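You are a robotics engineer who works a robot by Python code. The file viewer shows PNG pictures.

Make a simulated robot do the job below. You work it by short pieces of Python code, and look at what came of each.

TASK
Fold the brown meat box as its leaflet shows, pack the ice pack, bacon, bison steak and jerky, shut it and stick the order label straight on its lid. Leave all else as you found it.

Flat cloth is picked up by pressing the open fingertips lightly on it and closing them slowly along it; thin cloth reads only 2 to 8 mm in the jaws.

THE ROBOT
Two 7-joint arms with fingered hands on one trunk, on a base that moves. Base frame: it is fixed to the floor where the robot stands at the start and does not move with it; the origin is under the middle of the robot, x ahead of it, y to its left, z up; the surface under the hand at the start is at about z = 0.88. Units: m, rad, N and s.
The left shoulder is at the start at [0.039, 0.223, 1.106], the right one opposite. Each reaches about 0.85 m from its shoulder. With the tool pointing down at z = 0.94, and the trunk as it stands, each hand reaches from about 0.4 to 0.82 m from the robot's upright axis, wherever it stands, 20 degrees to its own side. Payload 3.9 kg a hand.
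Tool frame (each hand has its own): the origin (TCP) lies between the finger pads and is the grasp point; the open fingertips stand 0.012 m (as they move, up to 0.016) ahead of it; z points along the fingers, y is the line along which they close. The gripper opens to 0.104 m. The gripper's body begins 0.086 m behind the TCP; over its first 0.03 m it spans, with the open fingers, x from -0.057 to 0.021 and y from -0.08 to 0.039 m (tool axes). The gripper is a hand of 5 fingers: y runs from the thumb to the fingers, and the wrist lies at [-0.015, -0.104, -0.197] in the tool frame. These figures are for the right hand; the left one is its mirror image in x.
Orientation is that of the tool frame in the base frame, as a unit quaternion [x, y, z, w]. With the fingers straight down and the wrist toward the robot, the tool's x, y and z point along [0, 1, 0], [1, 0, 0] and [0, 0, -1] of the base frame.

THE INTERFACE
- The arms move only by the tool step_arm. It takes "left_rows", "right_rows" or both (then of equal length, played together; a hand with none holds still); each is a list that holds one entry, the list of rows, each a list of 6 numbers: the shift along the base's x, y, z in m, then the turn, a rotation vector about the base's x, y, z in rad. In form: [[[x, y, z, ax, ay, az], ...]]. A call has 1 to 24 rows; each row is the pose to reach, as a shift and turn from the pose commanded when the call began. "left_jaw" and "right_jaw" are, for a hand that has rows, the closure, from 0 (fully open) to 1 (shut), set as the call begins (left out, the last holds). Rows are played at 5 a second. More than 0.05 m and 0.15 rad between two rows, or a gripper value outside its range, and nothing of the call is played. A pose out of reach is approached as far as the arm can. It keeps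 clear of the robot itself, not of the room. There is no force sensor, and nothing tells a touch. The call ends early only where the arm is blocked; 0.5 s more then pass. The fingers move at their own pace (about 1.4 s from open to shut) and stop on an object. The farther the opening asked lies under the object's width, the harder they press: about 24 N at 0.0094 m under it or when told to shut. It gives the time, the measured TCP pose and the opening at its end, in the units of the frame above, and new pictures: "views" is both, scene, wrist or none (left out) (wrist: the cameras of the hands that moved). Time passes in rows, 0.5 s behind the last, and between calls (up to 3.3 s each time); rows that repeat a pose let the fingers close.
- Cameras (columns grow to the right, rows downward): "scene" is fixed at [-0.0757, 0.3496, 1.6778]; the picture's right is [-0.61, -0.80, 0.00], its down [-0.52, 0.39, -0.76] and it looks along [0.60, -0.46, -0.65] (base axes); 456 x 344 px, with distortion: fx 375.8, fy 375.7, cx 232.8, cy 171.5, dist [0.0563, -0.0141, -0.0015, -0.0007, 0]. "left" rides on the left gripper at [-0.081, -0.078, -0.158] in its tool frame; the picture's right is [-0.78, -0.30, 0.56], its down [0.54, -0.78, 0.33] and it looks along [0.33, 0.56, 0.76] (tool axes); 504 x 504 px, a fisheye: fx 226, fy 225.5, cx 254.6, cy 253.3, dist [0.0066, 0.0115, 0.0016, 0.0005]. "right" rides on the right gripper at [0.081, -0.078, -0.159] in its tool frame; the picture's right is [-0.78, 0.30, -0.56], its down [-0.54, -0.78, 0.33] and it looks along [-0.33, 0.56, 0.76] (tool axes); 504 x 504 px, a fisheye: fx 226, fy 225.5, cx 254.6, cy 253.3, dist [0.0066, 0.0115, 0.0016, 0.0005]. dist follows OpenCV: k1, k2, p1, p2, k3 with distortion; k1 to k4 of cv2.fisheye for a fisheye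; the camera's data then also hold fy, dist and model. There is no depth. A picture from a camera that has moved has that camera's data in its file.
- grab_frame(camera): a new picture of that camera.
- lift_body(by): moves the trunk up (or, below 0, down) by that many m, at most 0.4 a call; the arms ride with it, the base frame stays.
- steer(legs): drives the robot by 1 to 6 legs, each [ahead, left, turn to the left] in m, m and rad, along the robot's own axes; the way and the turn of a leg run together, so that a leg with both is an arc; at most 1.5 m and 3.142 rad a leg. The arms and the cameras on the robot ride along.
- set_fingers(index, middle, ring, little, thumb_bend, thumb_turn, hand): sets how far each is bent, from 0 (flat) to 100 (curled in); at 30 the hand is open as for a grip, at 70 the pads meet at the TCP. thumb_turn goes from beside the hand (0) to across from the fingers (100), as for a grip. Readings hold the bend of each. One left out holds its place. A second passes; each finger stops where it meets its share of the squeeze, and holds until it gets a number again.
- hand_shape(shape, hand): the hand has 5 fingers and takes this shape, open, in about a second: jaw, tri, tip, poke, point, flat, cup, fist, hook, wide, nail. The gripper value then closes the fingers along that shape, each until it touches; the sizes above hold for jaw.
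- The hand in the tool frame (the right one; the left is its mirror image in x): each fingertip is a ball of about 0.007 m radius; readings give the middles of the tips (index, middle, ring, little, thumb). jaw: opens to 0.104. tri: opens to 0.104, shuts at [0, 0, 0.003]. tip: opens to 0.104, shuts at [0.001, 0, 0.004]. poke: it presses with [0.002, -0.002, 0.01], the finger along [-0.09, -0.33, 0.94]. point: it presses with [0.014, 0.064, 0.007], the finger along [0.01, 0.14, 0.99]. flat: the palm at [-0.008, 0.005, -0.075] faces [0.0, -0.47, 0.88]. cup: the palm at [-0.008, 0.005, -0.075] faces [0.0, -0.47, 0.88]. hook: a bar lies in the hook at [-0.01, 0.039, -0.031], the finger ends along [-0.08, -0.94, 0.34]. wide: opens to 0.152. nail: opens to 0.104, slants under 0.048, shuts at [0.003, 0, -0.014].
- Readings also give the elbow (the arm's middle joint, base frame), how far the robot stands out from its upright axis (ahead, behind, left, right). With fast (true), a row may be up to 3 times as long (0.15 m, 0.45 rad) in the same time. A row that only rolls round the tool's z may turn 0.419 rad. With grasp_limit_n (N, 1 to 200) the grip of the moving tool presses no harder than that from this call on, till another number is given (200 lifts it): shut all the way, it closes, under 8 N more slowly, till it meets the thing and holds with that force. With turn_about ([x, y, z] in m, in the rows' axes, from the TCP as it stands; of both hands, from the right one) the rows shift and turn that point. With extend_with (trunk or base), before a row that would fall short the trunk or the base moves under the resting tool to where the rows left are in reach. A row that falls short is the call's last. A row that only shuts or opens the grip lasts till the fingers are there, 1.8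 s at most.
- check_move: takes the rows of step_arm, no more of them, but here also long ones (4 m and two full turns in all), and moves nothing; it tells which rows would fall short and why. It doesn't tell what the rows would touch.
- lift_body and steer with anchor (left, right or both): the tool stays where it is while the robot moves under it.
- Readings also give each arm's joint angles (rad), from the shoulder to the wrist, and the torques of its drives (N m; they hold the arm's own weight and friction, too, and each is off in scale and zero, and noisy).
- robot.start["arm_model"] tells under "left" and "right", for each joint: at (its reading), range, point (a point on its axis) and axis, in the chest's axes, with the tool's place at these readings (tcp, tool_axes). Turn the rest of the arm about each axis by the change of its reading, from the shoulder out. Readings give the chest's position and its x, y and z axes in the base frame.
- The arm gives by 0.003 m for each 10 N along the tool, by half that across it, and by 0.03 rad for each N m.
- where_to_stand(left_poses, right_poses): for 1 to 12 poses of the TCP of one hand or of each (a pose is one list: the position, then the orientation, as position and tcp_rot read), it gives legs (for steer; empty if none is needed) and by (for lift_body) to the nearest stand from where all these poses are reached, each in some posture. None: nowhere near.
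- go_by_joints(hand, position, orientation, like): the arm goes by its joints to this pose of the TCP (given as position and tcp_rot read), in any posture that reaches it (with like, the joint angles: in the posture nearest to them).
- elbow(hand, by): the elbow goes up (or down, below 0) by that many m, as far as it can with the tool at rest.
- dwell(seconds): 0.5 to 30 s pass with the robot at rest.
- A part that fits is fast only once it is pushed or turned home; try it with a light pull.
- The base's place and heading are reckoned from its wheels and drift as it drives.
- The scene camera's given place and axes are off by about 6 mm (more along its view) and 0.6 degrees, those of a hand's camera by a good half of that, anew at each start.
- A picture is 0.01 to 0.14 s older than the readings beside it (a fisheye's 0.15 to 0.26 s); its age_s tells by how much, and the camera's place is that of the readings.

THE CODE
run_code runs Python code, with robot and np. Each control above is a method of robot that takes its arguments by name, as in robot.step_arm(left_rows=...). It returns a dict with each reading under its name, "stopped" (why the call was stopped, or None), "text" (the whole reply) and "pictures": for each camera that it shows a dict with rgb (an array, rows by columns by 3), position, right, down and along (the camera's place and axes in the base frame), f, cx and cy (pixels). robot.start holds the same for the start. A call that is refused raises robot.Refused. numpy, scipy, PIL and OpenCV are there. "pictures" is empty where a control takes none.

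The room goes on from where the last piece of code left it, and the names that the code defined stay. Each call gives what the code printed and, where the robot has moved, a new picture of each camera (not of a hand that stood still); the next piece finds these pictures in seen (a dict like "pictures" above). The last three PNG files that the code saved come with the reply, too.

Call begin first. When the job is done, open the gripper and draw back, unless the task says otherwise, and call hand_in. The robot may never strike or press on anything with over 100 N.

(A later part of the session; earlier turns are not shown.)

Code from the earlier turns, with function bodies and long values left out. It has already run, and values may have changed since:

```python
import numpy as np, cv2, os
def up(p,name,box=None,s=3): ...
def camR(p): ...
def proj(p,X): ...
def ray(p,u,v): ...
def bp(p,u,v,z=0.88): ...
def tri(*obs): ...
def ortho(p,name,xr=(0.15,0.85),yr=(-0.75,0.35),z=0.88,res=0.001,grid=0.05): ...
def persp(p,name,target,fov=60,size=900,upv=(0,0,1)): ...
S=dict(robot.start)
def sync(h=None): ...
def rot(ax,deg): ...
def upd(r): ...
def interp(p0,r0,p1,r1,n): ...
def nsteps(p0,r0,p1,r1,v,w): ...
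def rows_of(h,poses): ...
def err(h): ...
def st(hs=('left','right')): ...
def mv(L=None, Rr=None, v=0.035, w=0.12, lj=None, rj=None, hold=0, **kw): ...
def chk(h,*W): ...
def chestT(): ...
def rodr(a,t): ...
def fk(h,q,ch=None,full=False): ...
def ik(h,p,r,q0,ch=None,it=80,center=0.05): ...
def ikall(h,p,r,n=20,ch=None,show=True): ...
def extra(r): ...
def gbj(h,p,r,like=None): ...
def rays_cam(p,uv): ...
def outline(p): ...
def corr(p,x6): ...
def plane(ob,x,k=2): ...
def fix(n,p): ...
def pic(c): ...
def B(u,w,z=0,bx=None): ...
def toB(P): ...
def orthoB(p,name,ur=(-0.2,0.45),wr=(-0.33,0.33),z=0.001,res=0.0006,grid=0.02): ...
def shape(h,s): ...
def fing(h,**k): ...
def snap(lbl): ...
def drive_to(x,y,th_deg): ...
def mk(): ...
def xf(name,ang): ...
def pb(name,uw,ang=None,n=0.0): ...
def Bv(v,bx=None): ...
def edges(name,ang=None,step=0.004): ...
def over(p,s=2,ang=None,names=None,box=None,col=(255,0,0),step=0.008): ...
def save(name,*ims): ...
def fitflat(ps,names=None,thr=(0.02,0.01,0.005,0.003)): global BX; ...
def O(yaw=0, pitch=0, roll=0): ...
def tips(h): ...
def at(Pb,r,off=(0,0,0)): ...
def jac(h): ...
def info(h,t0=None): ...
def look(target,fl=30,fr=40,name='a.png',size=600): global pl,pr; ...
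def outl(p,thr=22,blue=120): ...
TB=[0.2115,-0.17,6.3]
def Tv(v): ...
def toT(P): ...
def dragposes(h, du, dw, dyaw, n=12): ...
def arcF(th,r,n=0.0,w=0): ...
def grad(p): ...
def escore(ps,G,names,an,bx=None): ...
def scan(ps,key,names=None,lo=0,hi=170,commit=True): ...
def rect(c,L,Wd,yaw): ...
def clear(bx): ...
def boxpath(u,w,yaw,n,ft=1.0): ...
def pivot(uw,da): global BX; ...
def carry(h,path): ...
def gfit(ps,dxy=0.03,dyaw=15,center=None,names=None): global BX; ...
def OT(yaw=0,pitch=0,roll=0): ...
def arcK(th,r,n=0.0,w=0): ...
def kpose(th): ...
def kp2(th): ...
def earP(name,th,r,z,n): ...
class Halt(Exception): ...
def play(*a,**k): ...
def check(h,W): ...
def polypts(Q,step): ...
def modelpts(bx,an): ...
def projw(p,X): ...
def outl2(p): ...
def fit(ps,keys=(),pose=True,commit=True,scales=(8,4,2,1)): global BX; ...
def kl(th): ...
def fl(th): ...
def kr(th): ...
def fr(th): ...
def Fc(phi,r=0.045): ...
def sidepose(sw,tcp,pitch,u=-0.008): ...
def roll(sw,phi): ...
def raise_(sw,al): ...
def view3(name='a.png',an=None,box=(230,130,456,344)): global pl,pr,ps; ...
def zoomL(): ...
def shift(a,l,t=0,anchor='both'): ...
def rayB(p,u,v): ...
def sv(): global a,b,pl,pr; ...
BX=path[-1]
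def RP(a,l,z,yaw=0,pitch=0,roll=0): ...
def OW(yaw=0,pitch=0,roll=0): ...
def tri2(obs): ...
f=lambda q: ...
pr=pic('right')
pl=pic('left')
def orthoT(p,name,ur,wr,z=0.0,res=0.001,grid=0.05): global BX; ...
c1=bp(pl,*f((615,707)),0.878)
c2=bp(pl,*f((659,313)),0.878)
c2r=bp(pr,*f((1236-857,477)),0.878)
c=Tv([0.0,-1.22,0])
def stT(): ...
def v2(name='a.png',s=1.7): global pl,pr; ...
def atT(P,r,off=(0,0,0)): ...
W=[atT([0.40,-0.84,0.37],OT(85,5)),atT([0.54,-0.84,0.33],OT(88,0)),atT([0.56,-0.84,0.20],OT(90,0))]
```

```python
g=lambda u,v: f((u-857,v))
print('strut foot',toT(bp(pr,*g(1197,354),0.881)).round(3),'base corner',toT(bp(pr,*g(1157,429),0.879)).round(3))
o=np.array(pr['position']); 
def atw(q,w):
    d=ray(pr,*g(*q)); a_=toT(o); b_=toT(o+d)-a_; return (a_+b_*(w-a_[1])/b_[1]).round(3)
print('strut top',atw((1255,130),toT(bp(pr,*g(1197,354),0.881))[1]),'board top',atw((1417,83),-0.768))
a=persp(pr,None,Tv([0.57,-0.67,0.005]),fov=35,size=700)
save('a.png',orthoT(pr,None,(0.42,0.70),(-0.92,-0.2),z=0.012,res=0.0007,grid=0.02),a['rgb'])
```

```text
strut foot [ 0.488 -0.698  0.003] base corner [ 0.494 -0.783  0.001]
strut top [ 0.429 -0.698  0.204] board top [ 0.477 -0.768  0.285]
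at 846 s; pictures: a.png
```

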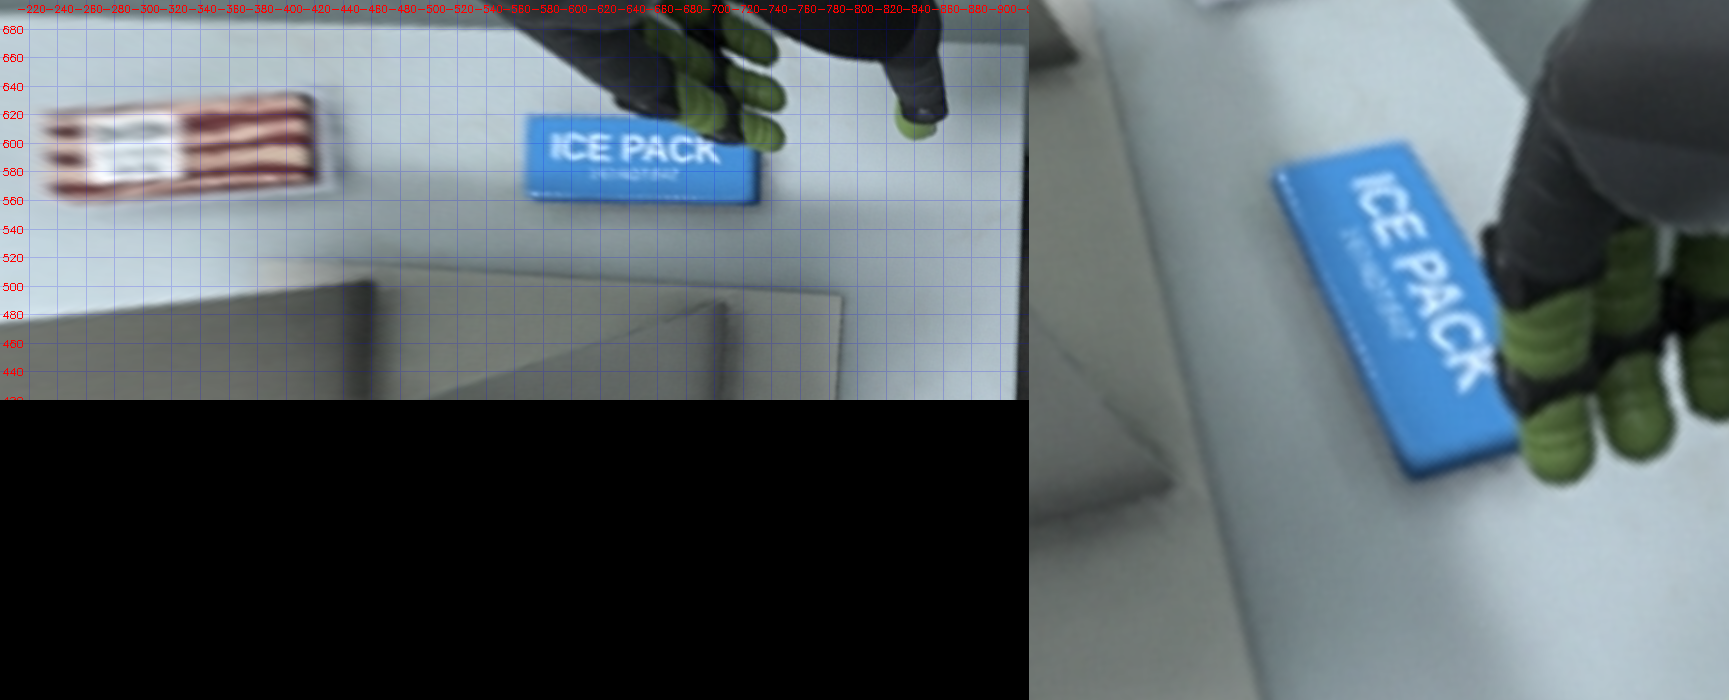

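```python
W=[atT([0.575,-0.82,0.06],OT(78,0)),atT([0.584,-0.675,0.05],OT(73,0))]
check('right',W+[atT([0.584,-0.675,0.018],OT(73,0))])
for w_ in W:
    mv(Rr=w_,v=0.02); stT()
pr=pic('right'); print(toT(tips('right')).round(3))
save('a.png',cv2.resize(pr['rgb'],None,fx=1.7,fy=1.7,interpolation=cv2.INTER_CUBIC),orthoT(pr,None,(0.42,0.70),(-0.85,-0.5),z=0.012,res=0.0005,grid=0.02))
```

```text
left tcp [-0.178 -0.769  0.294] wrist [-0.256 -0.918  0.445] elbow [-0.48  -1.001  0.261] sh [-0.224 -1.197  0.308] err [-2.2 -0.4 -1.2] [-0.1  0.  -0.1] open 0.0966
right tcp [ 0.574 -0.82   0.059] wrist [ 0.565 -0.927  0.257] elbow [ 0.551 -1.224  0.307] sh [ 0.222 -1.22   0.308] err [-0.9  0.1 -0.9] [ 0.2 -0.  -0. ] open 0.0468
left tcp [-0.176 -0.769  0.295] wrist [-0.254 -0.917  0.443] elbow [-0.48  -1.001  0.261] sh [-0.222 -1.196  0.307] err [ 0.   0.  -0.7] [-0.1  0.  -0.1] open 0.0966
right tcp [ 0.584 -0.675  0.048] wrist [ 0.568 -0.779  0.245] elbow [ 0.515 -1.08   0.253] sh [ 0.223 -1.219  0.307] err [ 0.4  0.3 -2.2] [-0.  -0.1  0. ] open 0.0468
[[ 0.588 -0.643  0.044]
 [ 0.604 -0.648  0.044]
 [ 0.621 -0.653  0.047]
 [ 0.636 -0.655  0.06 ]
 [ 0.576 -0.705  0.045]]
at 852 s; pictures: scene, right, a.png
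```

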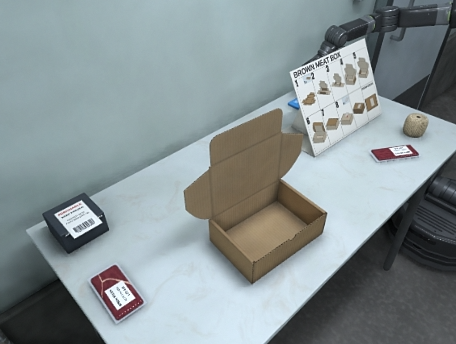

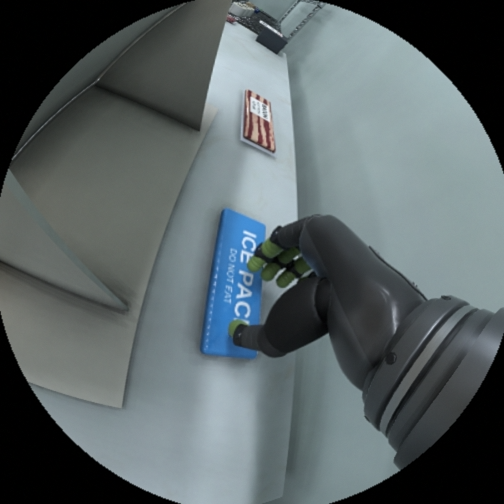

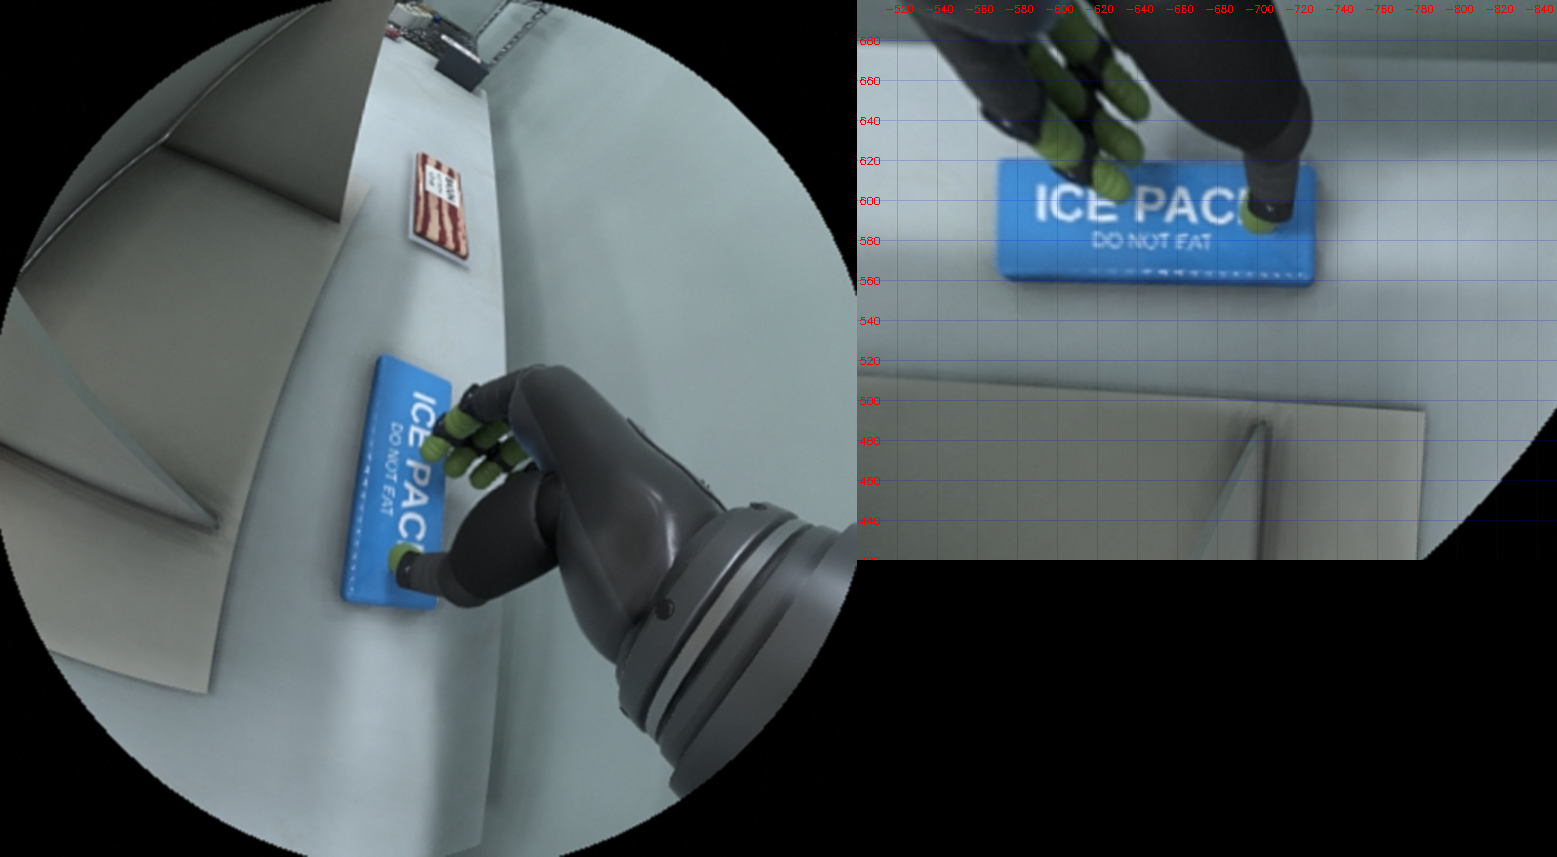

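```python
for z in (0.028,0.022,0.017):
    mv(Rr=atT([0.584,-0.673,z],OT(73,0)),v=0.008); e=err('right'); print(z,e)
    if e[0][2]>5: break
zp=z
c0=np.array([0.590,-0.649]); off=np.array([0.584,-0.673])-c0
def packpose(cu,cw,dy,z): 
    q=rot('z',dy).apply([off[0],off[1],0]); return atT([cu+q[0],cw+q[1],z],OT(73+dy,0))
mv(Rr=packpose(0.588,-0.74,2,zp),v=0.012); stT()
pr=pic('right')
save('a.png',cv2.resize(pr['rgb'],None,fx=1.7,fy=1.7,interpolation=cv2.INTER_CUBIC),orthoT(pr,None,(0.42,0.70),(-0.95,-0.6),z=0.012,res=0.0005,grid=0.02))
```

```text
0.028 (array([1. , 1.3, 0.3]), array([ 0.1, -0.1, -0.1]))
0.022 (array([0.6, 1.4, 6.1]), array([ 0.4, -0.2, -0.1]))
left tcp [-0.177 -0.77   0.295] wrist [-0.256 -0.919  0.445] elbow [-0.48  -1.001  0.261] sh [-0.223 -1.198  0.308] err [-0.8 -1.2 -0.7] [-0.1  0.  -0. ] open 0.0966
right tcp [ 0.584 -0.764  0.027] wrist [ 0.569 -0.87   0.226] elbow [ 0.544 -1.167  0.27 ] sh [ 0.222 -1.221  0.308] err [1.3 0.  5.5] [ 0.1 -0.  -0.2] open 0.0482
at 858 s; pictures: scene, right, a.png
```

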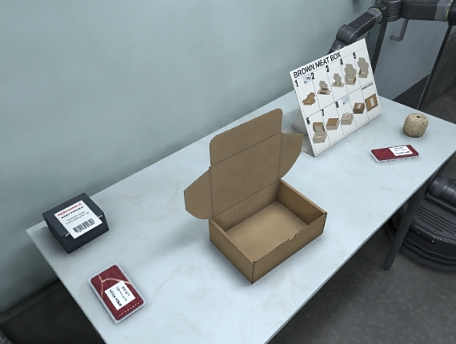

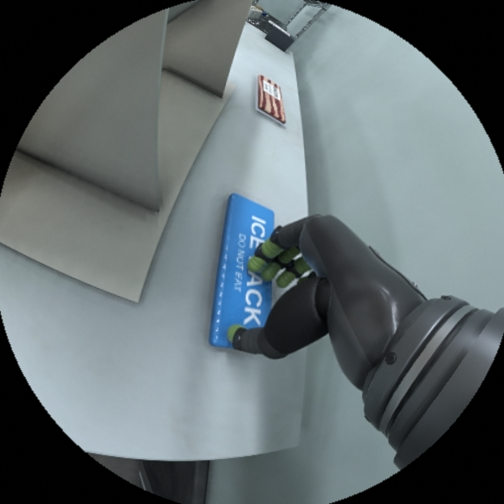

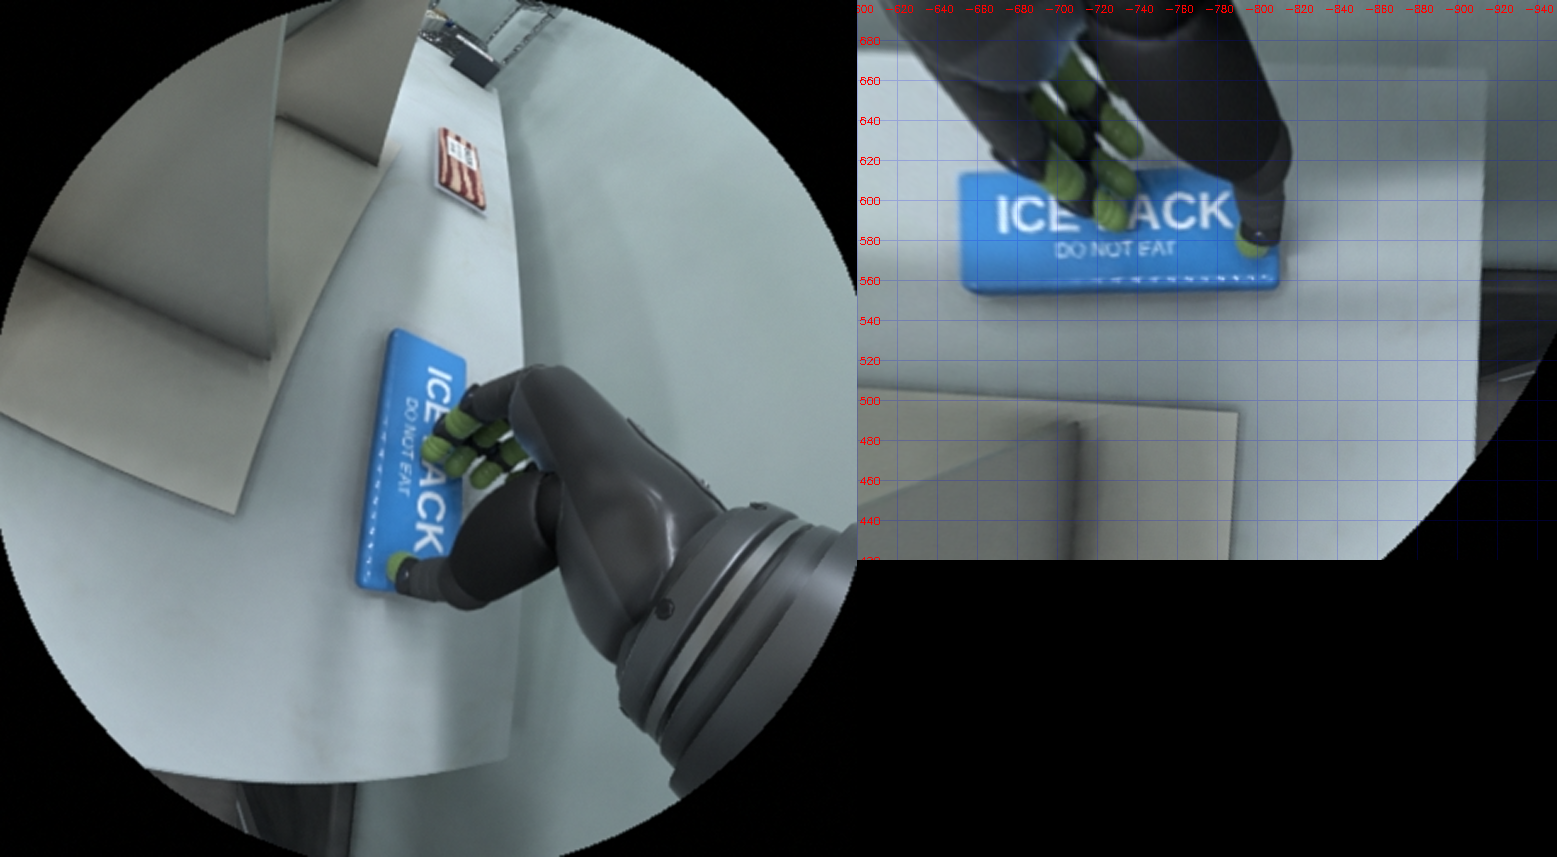

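```python
mv(Rr=[packpose(0.585,-0.79,8,zp),packpose(0.578,-0.842,20,zp)],v=0.01,w=0.05); stT()
mv(Rr=packpose(0.575,-0.842,20,0.06),v=0.012)
W=[atT([0.565,-0.86,0.07],OT(55,0)),atT([0.57,-0.845,0.07],OT(22,0))]
check('right',W)
mv(Rr=W[0],rj=0.15,v=0.02); stT(); mv(Rr=W[1],v=0.02); stT()
pr=pic('right')
save('a.png',cv2.resize(pr['rgb'],None,fx=1.7,fy=1.7,interpolation=cv2.INTER_CUBIC),orthoT(pr,None,(0.42,0.70),(-0.98,-0.68),z=0.016,res=0.0005,grid=0.02))
```

```text
left tcp [-0.177 -0.771  0.295] wrist [-0.256 -0.919  0.444] elbow [-0.48  -1.001  0.261] sh [-0.224 -1.198  0.307] err [-0.9 -2.4 -0.9] [-0.1  0.  -0. ] open 0.0966
right tcp [ 0.582 -0.863  0.027] wrist [ 0.6   -0.973  0.223] elbow [ 0.549 -1.251  0.329] sh [ 0.222 -1.22   0.307] err [0.9 4.1 4.9] [ 1.5  0.1 -0.5] open 0.0459
left tcp [-0.176 -0.77   0.295] wrist [-0.254 -0.918  0.445] elbow [-0.48  -1.001  0.261] sh [-0.222 -1.197  0.308] err [-0.2 -0.8 -1.1] [-0.2  0.  -0. ] open 0.0966
right tcp [ 0.568 -0.86   0.068] wrist [ 0.517 -0.955  0.266] elbow [ 0.552 -1.25   0.331] sh [ 0.223 -1.219  0.307] err [ 2.7  0.3 -1.9] [ 0.4 -0.2 -0. ] open 0.0891
left tcp [-0.176 -0.769  0.294] wrist [-0.255 -0.917  0.444] elbow [-0.48  -1.001  0.261] sh [-0.222 -1.196  0.308] err [-0.4 -0.3 -1.3] [-0.2  0.  -0. ] open 0.0966
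right tcp [ 0.571 -0.844  0.069] wrist [ 0.478 -0.896  0.267] elbow [ 0.548 -1.191  0.283] sh [ 0.223 -1.219  0.307] err [ 0.8  0.9 -1.3] [-0.2 -0.3 -0.1] open 0.0891
at 868 s; pictures: scene, right, a.png
```

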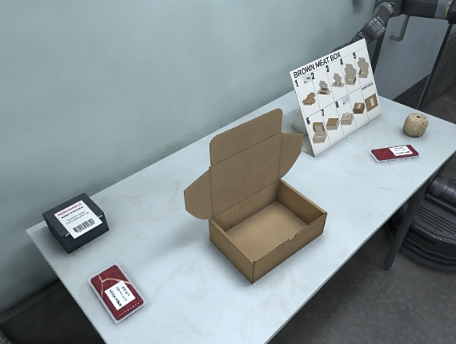

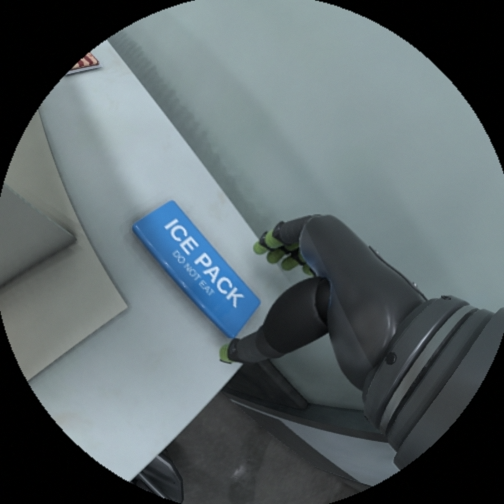

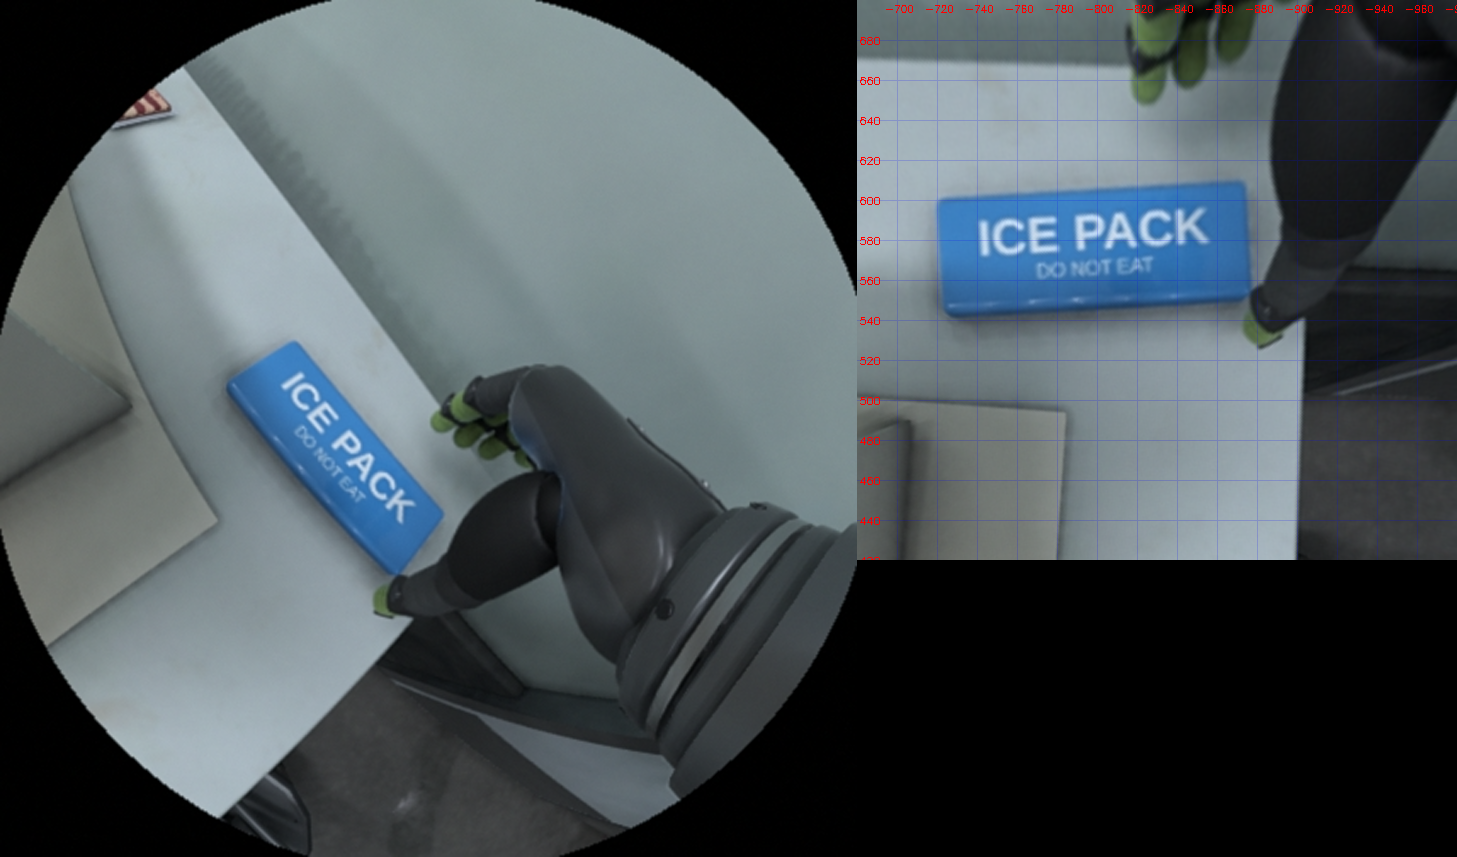

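```python
mv(Rr=atT([0.576,-0.811,0.05],OT(14,0)),rj=0.15,v=0.015)
mv(Rr=atT([0.576,-0.811,0.0125],OT(12,0)),v=0.01); stT(); print(toT(tips('right')).round(3))
mv(Rr=(None,None),rj=0.6,hold=4); stT()
mv(Rr=atT([0.574,-0.83,0.03],OT(14,0)),v=0.008); stT(); print(toT(tips('right')).round(3))
pr=pic('right')
save('a.png',cv2.resize(pr['rgb'],None,fx=1.7,fy=1.7,interpolation=cv2.INTER_CUBIC),orthoT(pr,None,(0.42,0.70),(-0.98,-0.68),z=0.033,res=0.0005,grid=0.02))
```

```text
left tcp [-0.178 -0.77   0.295] wrist [-0.256 -0.918  0.443] elbow [-0.48  -1.001  0.261] sh [-0.224 -1.197  0.307] err [-1.8 -1.3 -1. ] [-0.2  0.  -0. ] open 0.0966
right tcp [ 0.578 -0.81   0.013] wrist [ 0.475 -0.847  0.209] elbow [ 0.538 -1.144  0.246] sh [ 0.222 -1.22   0.307] err [1.6 1.1 0.3] [ 0.3 -0.6 -0.2] open 0.0886
[[ 0.626 -0.794  0.009]
 [ 0.63  -0.81   0.01 ]
 [ 0.634 -0.826  0.013]
 [ 0.636 -0.841  0.029]
 [ 0.526 -0.821  0.009]]
left tcp [-0.178 -0.77   0.295] wrist [-0.257 -0.918  0.443] elbow [-0.48  -1.001  0.261] sh [-0.224 -1.197  0.307] err [-1.9 -1.4 -1.1] [-0.2  0.  -0. ] open 0.0966
right tcp [ 0.577 -0.81   0.014] wrist [ 0.476 -0.847  0.211] elbow [ 0.538 -1.144  0.246] sh [ 0.222 -1.22   0.307] err [1.4 1.1 1.9] [ 0.4 -0.  -0.2] open 0.0518
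left tcp [-0.176 -0.769  0.294] wrist [-0.255 -0.917  0.444] elbow [-0.48  -1.001  0.261] sh [-0.222 -1.197  0.308] err [-0.4  0.3 -1.7] [-0.2  0.  -0. ] open 0.0966
right tcp [ 0.576 -0.83   0.027] wrist [ 0.475 -0.869  0.225] elbow [ 0.542 -1.161  0.263] sh [ 0.223 -1.22   0.308] err [ 2.5 -0.1 -2.6] [-0.3 -0.2 -0.3] open 0.0493
[[ 0.609 -0.818  0.023]
 [ 0.609 -0.834  0.023]
 [ 0.611 -0.849  0.027]
 [ 0.614 -0.865  0.039]
 [ 0.541 -0.839  0.024]]
at 875 s; pictures: scene, right, a.png
```

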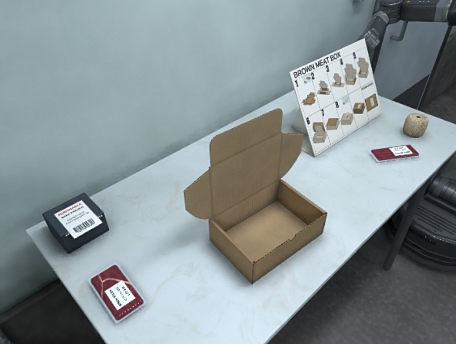

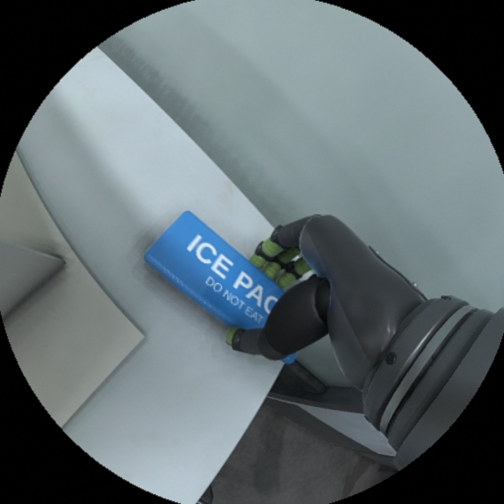

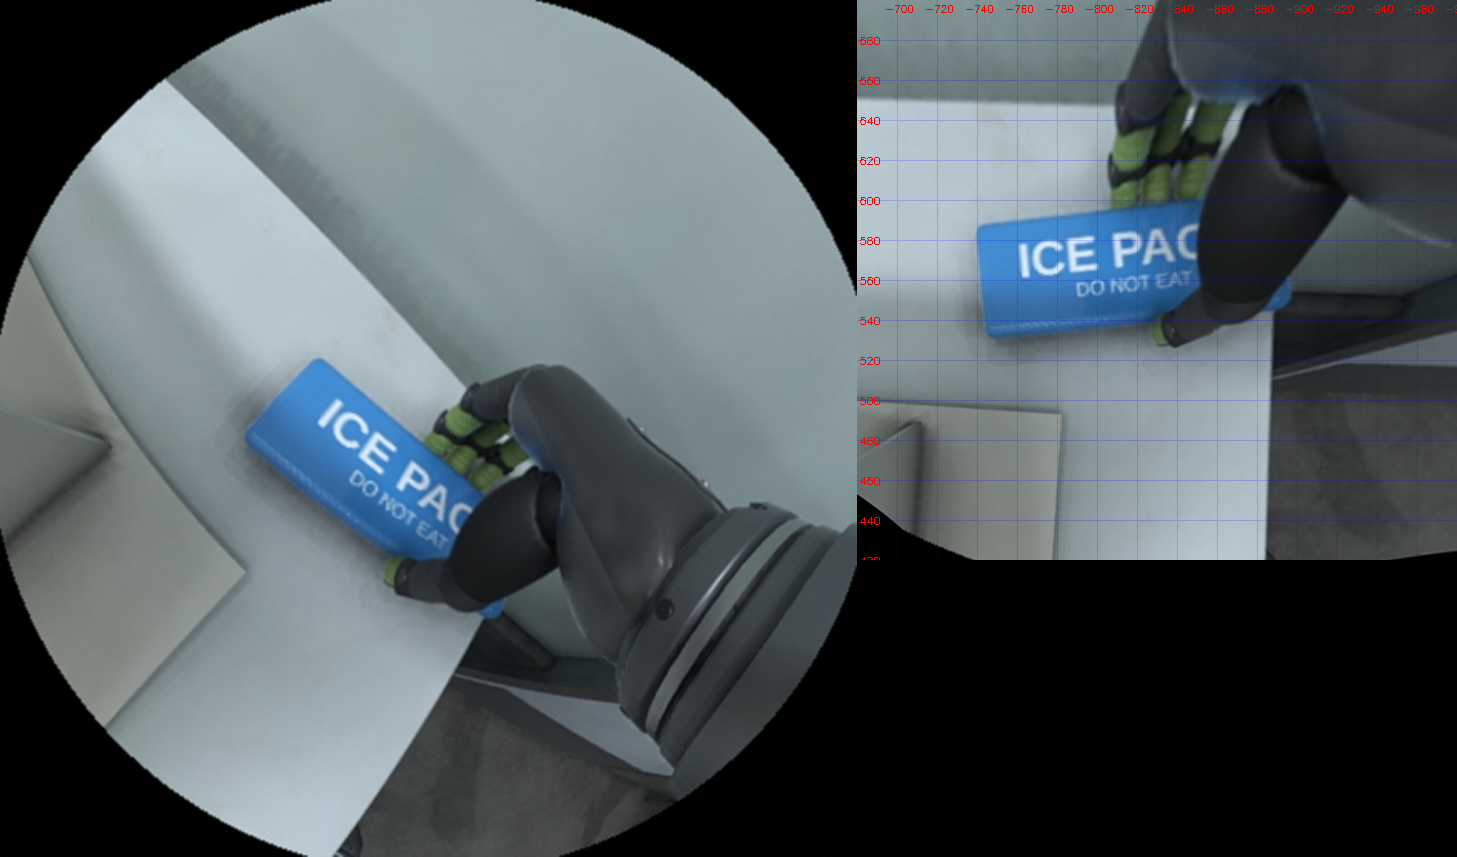

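```python
im0=pr['rgb'].copy()
mv(Rr=atT([0.565,-0.865,0.08],OT(25,0)),v=0.012); stT()
pr=pic('right'); im1=pr['rgb'].copy()
robot.dwell(seconds=2); pr=pic('right'); im2=pr['rgb'].copy()
save('a.png',*[cv2.resize(i[170:400,110:340],None,fx=2.6,fy=2.6,interpolation=cv2.INTER_CUBIC) for i in (im0,im1,im2)])
```

```text
left tcp [-0.176 -0.769  0.295] wrist [-0.255 -0.918  0.445] elbow [-0.48  -1.001  0.261] sh [-0.222 -1.197  0.308] err [-0.2 -0.4 -1.1] [-0.2  0.  -0. ] open 0.0966
right tcp [ 0.566 -0.866  0.077] wrist [ 0.476 -0.923  0.276] elbow [ 0.555 -1.215  0.306] sh [ 0.223 -1.22   0.308] err [ 1.6 -1.1 -2.8] [-0.  -0.3 -0.1] open 0.0494
at 881 s; pictures: scene, right, a.png
```

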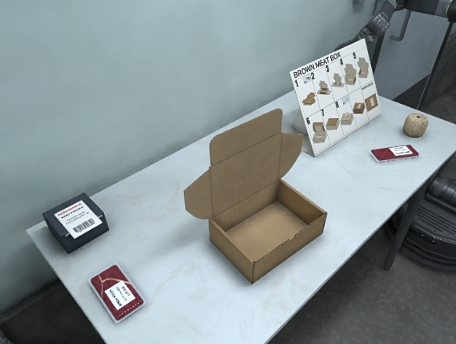

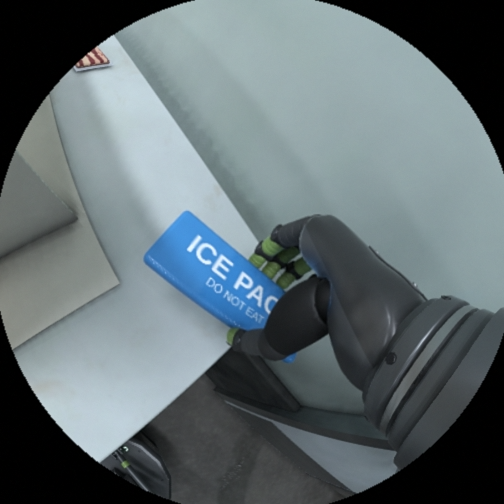

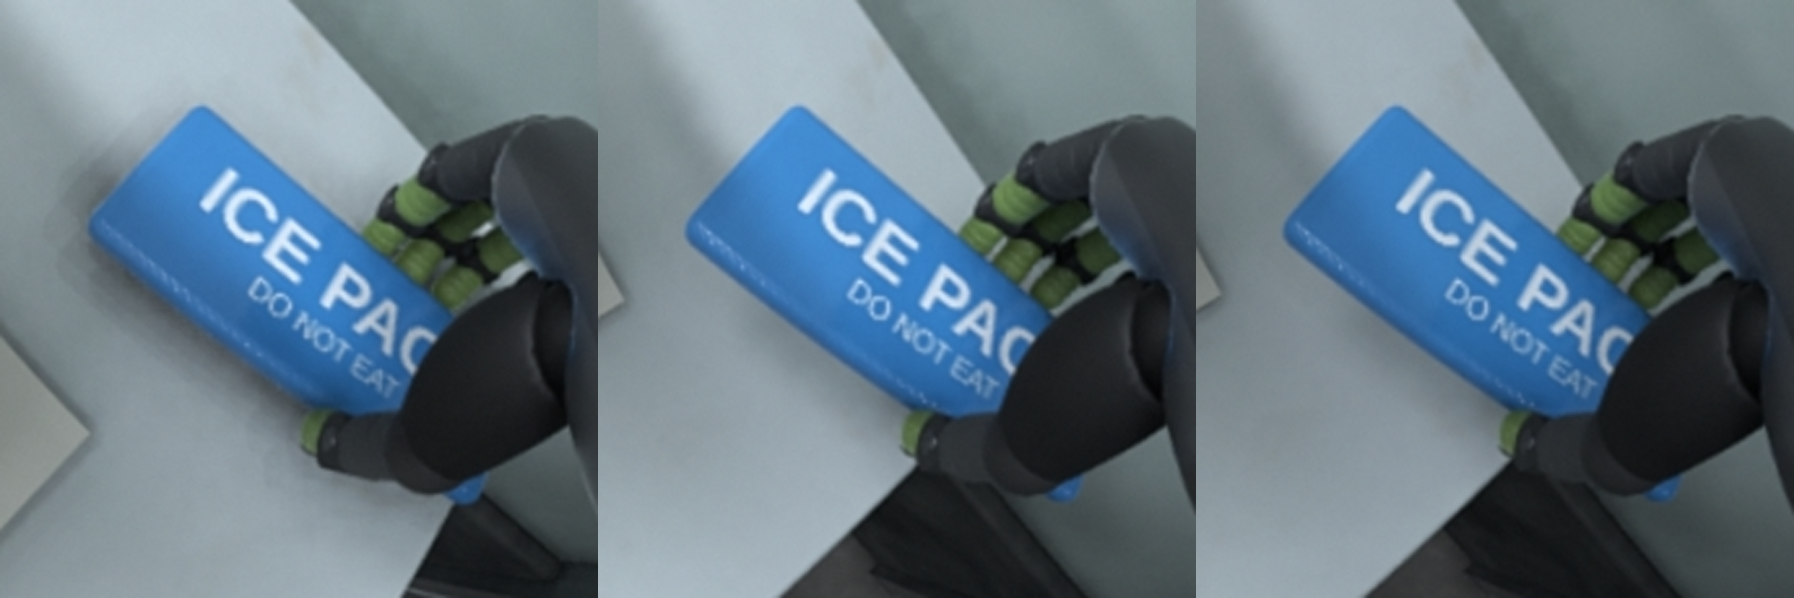

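```python
W=[atT([0.55,-0.885,0.12],OT(50,0)),atT([0.47,-0.885,0.20],OT(75,0))]
check('right',W); mv(Rr=W,v=0.02,w=0.08); stT()
shift(-0.10,0.30,0,anchor=None); stT()
pR=RP(0.47,-0.20,1.08,5,0); check('right',[pR]); mv(Rr=pR,v=0.025,w=0.08); stT()
c=Tv([-0.40,-1.2,0]); drive_to(c[0],c[1],6.3); stT()
pr=pic('right'); print(S['right_opening'])
```

```text
left tcp [-0.176 -0.769  0.295] wrist [-0.255 -0.918  0.443] elbow [-0.476 -0.998  0.261] sh [-0.223 -1.197  0.305] err [-0.3 -0.5 -1. ] [-0.2  0.  -0. ] open 0.0966
right tcp [ 0.47  -0.886  0.197] wrist [ 0.455 -0.992  0.395] elbow [ 0.545 -1.282  0.348] sh [ 0.223 -1.22   0.305] err [ 0.4 -1.4 -2.6] [ 0.2 -0.4 -0.1] open 0.0497
None [] [0.056, -1.5041, 1.622]
left tcp [-0.473 -0.851  0.295] wrist [-0.553 -0.999  0.445] elbow [-0.775 -1.078  0.261] sh [-0.522 -1.278  0.306] err [0. 0. 0.] [0. 0. 0.] open 0.0966
right tcp [ 0.173 -0.972  0.198] wrist [ 0.157 -1.077  0.397] elbow [ 0.244 -1.361  0.346] sh [-0.076 -1.303  0.306] err [0. 0. 0.] [0. 0. 0.] open 0.0495
left tcp [-0.474 -0.85   0.294] wrist [-0.552 -0.997  0.443] elbow [-0.781 -1.079  0.261] sh [-0.521 -1.276  0.305] err [-0.8  0.6 -0.8] [-0.1 -0.1  0.1] open 0.0966
right tcp [-0.074 -0.851  0.202] wrist [-0.054 -0.955  0.399] elbow [ 0.169 -1.094  0.248] sh [-0.076 -1.301  0.305] err [ 0.1  0.3 -0.4] [-0.   0.2 -0. ] open 0.0492
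None [] [-0.0506, -1.4089, 0.143]
left tcp [ 0.046 -0.988  0.294] wrist [-0.109 -0.923  0.443] elbow [-0.21  -0.706  0.261] sh [-0.384 -0.98   0.305] err [0. 0. 0.] [0. 0. 0.] open 0.0966
right tcp [ 0.084 -1.386  0.201] wrist [-0.019 -1.414  0.399] elbow [-0.135 -1.649  0.248] sh [-0.367 -1.426  0.305] err [0. 0. 0.] [0. 0. 0.] open 0.049
0.049
at 896 s; pictures: scene, right, left
```

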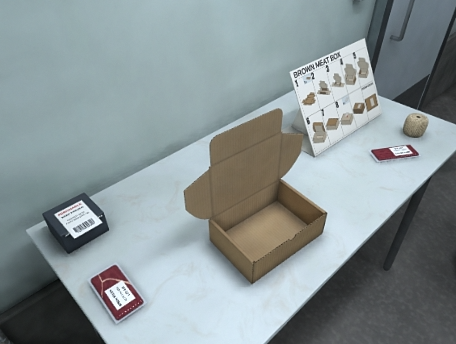

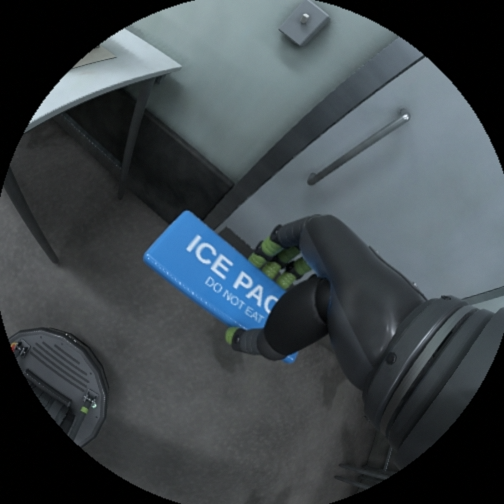

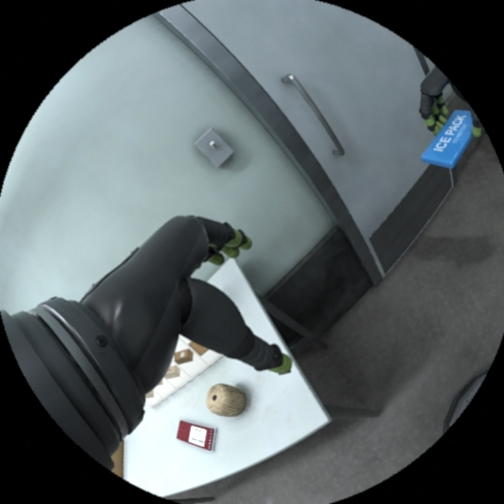

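```python
c=Tv([-0.40,0.10,0]); drive_to(c[0],c[1],3); stT()
pl=pic('left'); pr=pic('right'); ps=pic('scene')
gfit([pl,pr],0.04,5)
view3('a.png',box=(160,100,386,314))
```

```text
None [] [-0.2034, -0.1379, 0.057]
left tcp [0.052 0.254 0.295] wrist [-0.096  0.332  0.444] elbow [-0.181  0.557  0.26 ] sh [-0.375  0.299  0.305] err [0. 0. 0.] [0. 0. 0.] open 0.0966
right tcp [ 0.054 -0.147  0.201] wrist [-0.049 -0.165  0.399] elbow [-0.187 -0.387  0.249] sh [-0.397 -0.147  0.305] err [0. 0. 0.] [0. 0. 0.] open 0.0496
fit [ 0.3915 -0.1157  1.265 ] {} n 872 rms 0.52
at 907 s; pictures: scene, right, left, a.png
```

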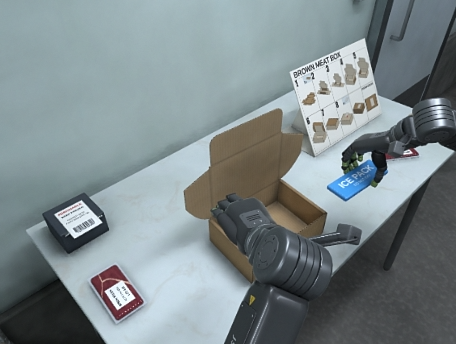

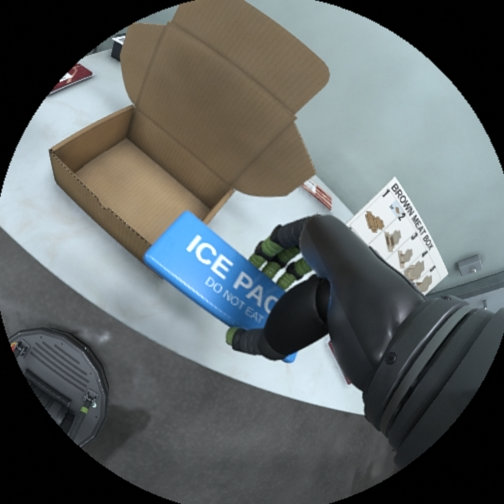

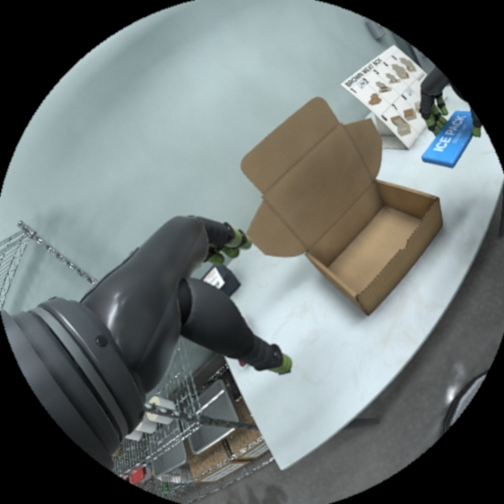

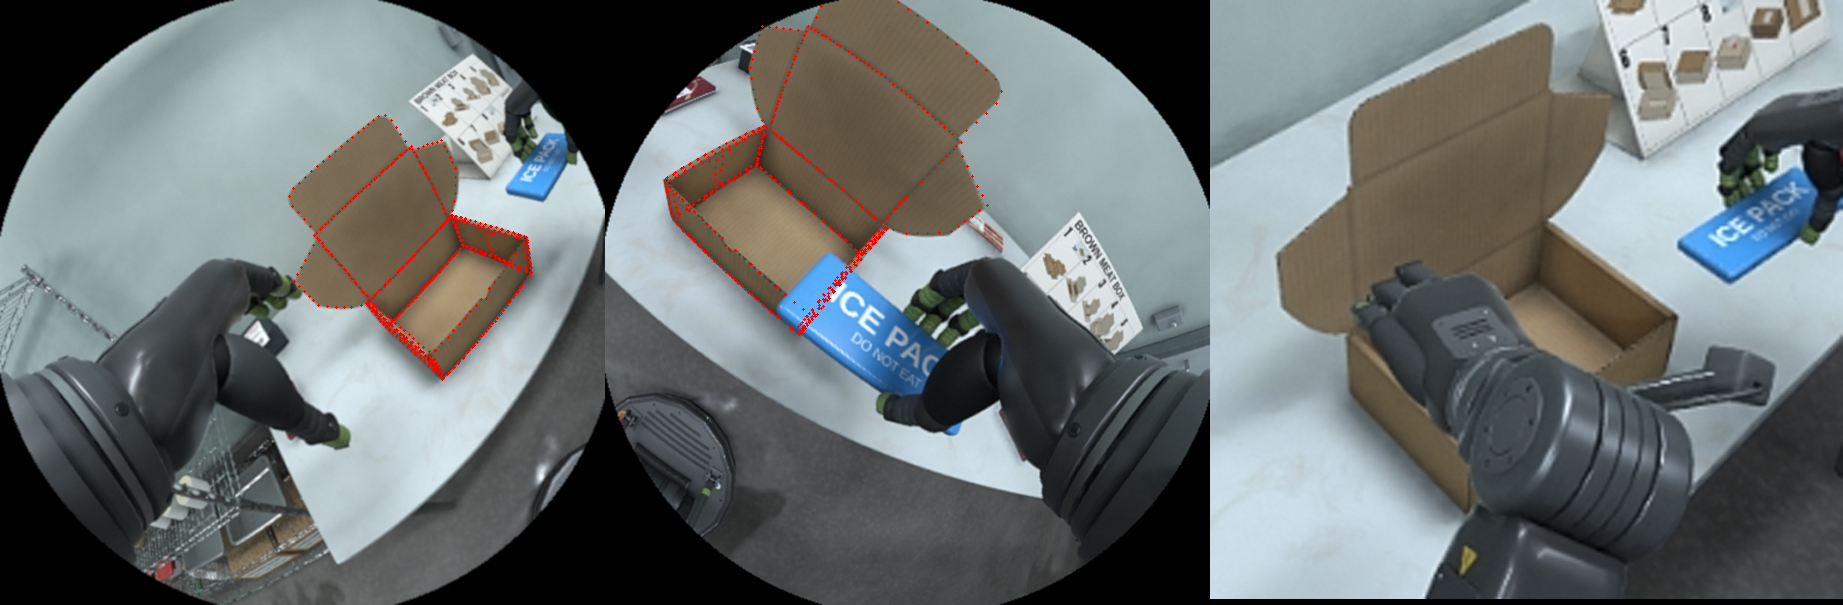

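```python
off=(0.012,-0.003,0.014)
W=[at([-0.02,0,0.15],O(7,0),off),at([0.005,0,0.10],O(7,0),off)]
check('right',W+[at([0.005,0,0.003],O(7,0),off)])
mv(Rr=W,v=0.025,w=0.08); st(('right',))
pr=pic('right'); pl=pic('left'); fit([pl,pr],(),True)
save('a.png',over(pr,1.6,step=0.012),orthoB(pr,None,(-0.12,0.12),(-0.15,0.15),z=0.114,res=0.0005))
```

```text
right [0.4004, -0.1262, 0.9924] err [-0.8  0.9  0.4] [-0.2 -0.   0.2] open 0.0499 q [1.32, 0.25, -1.11, 1.4, 0.71, -1.48, 0.88] el [0.144, -0.403, 1.1055]
fit [ 0.3899 -0.1146  1.4168] {} n 1000 rms 0.52
at 913 s; pictures: scene, right, a.png
```

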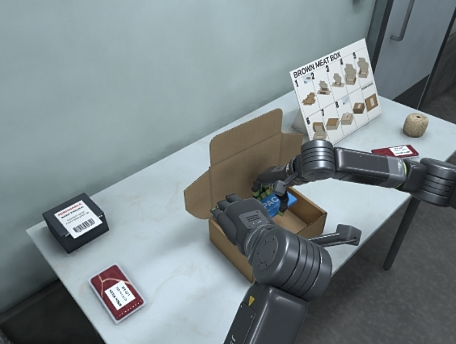

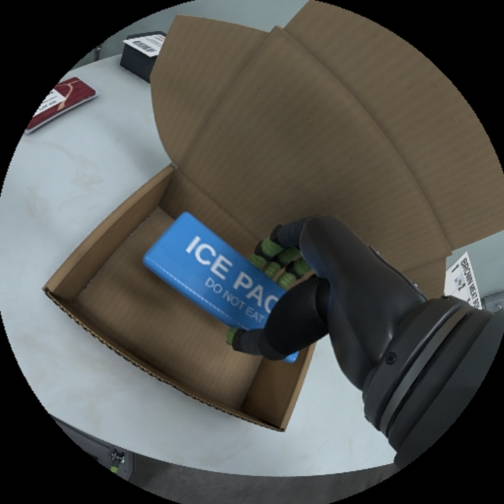

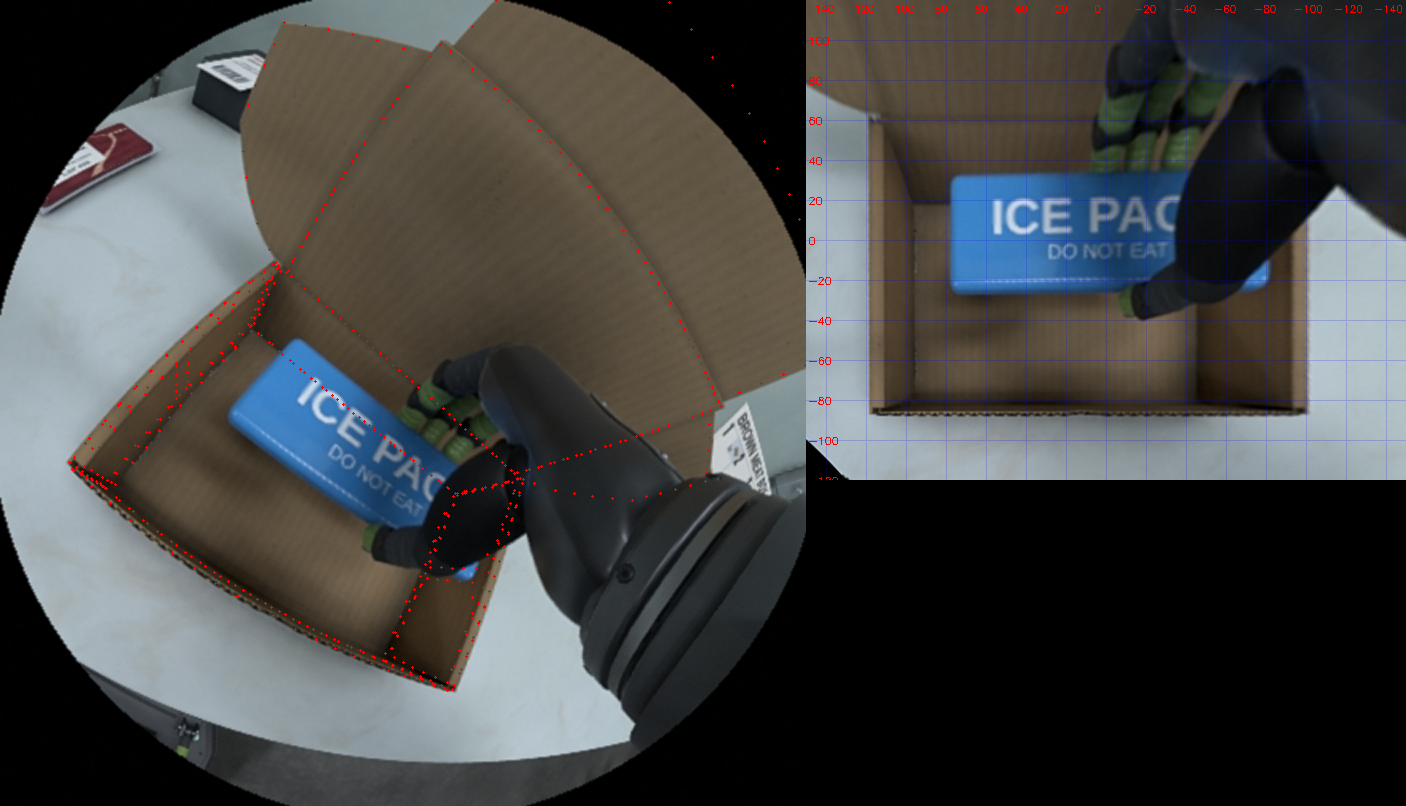

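```python
mv(Rr=at([0.008,0.002,0.02],O(6.5,0),off),v=0.02)
mv(Rr=at([0.008,0.002,0.004],O(6.5,0),off),v=0.006); print(err('right'))
mv(Rr=(None,None),rj=0.33,hold=2); print(S['right_opening'])
mv(Rr=at([0.005,0.002,0.03],O(6.5,0),off),v=0.01)
mv(Rr=at([-0.03,-0.01,0.14],O(6.5,0),off),v=0.025)
pr=pic('right'); pl=pic('left'); fit([pl,pr],(),True)
save('a.png',over(pr,1.6,step=0.012),orthoB(pr,None,(-0.12,0.12),(-0.15,0.15),z=0.018,res=0.0005))
```

```text
(array([-2. ,  2.1, -0.6]), array([ 0.1, -0.2, -0.1]))
0.0699
fit [ 0.3903 -0.114   0.8482] {} n 878 rms 0.69
at 921 s; pictures: scene, right, a.png
```

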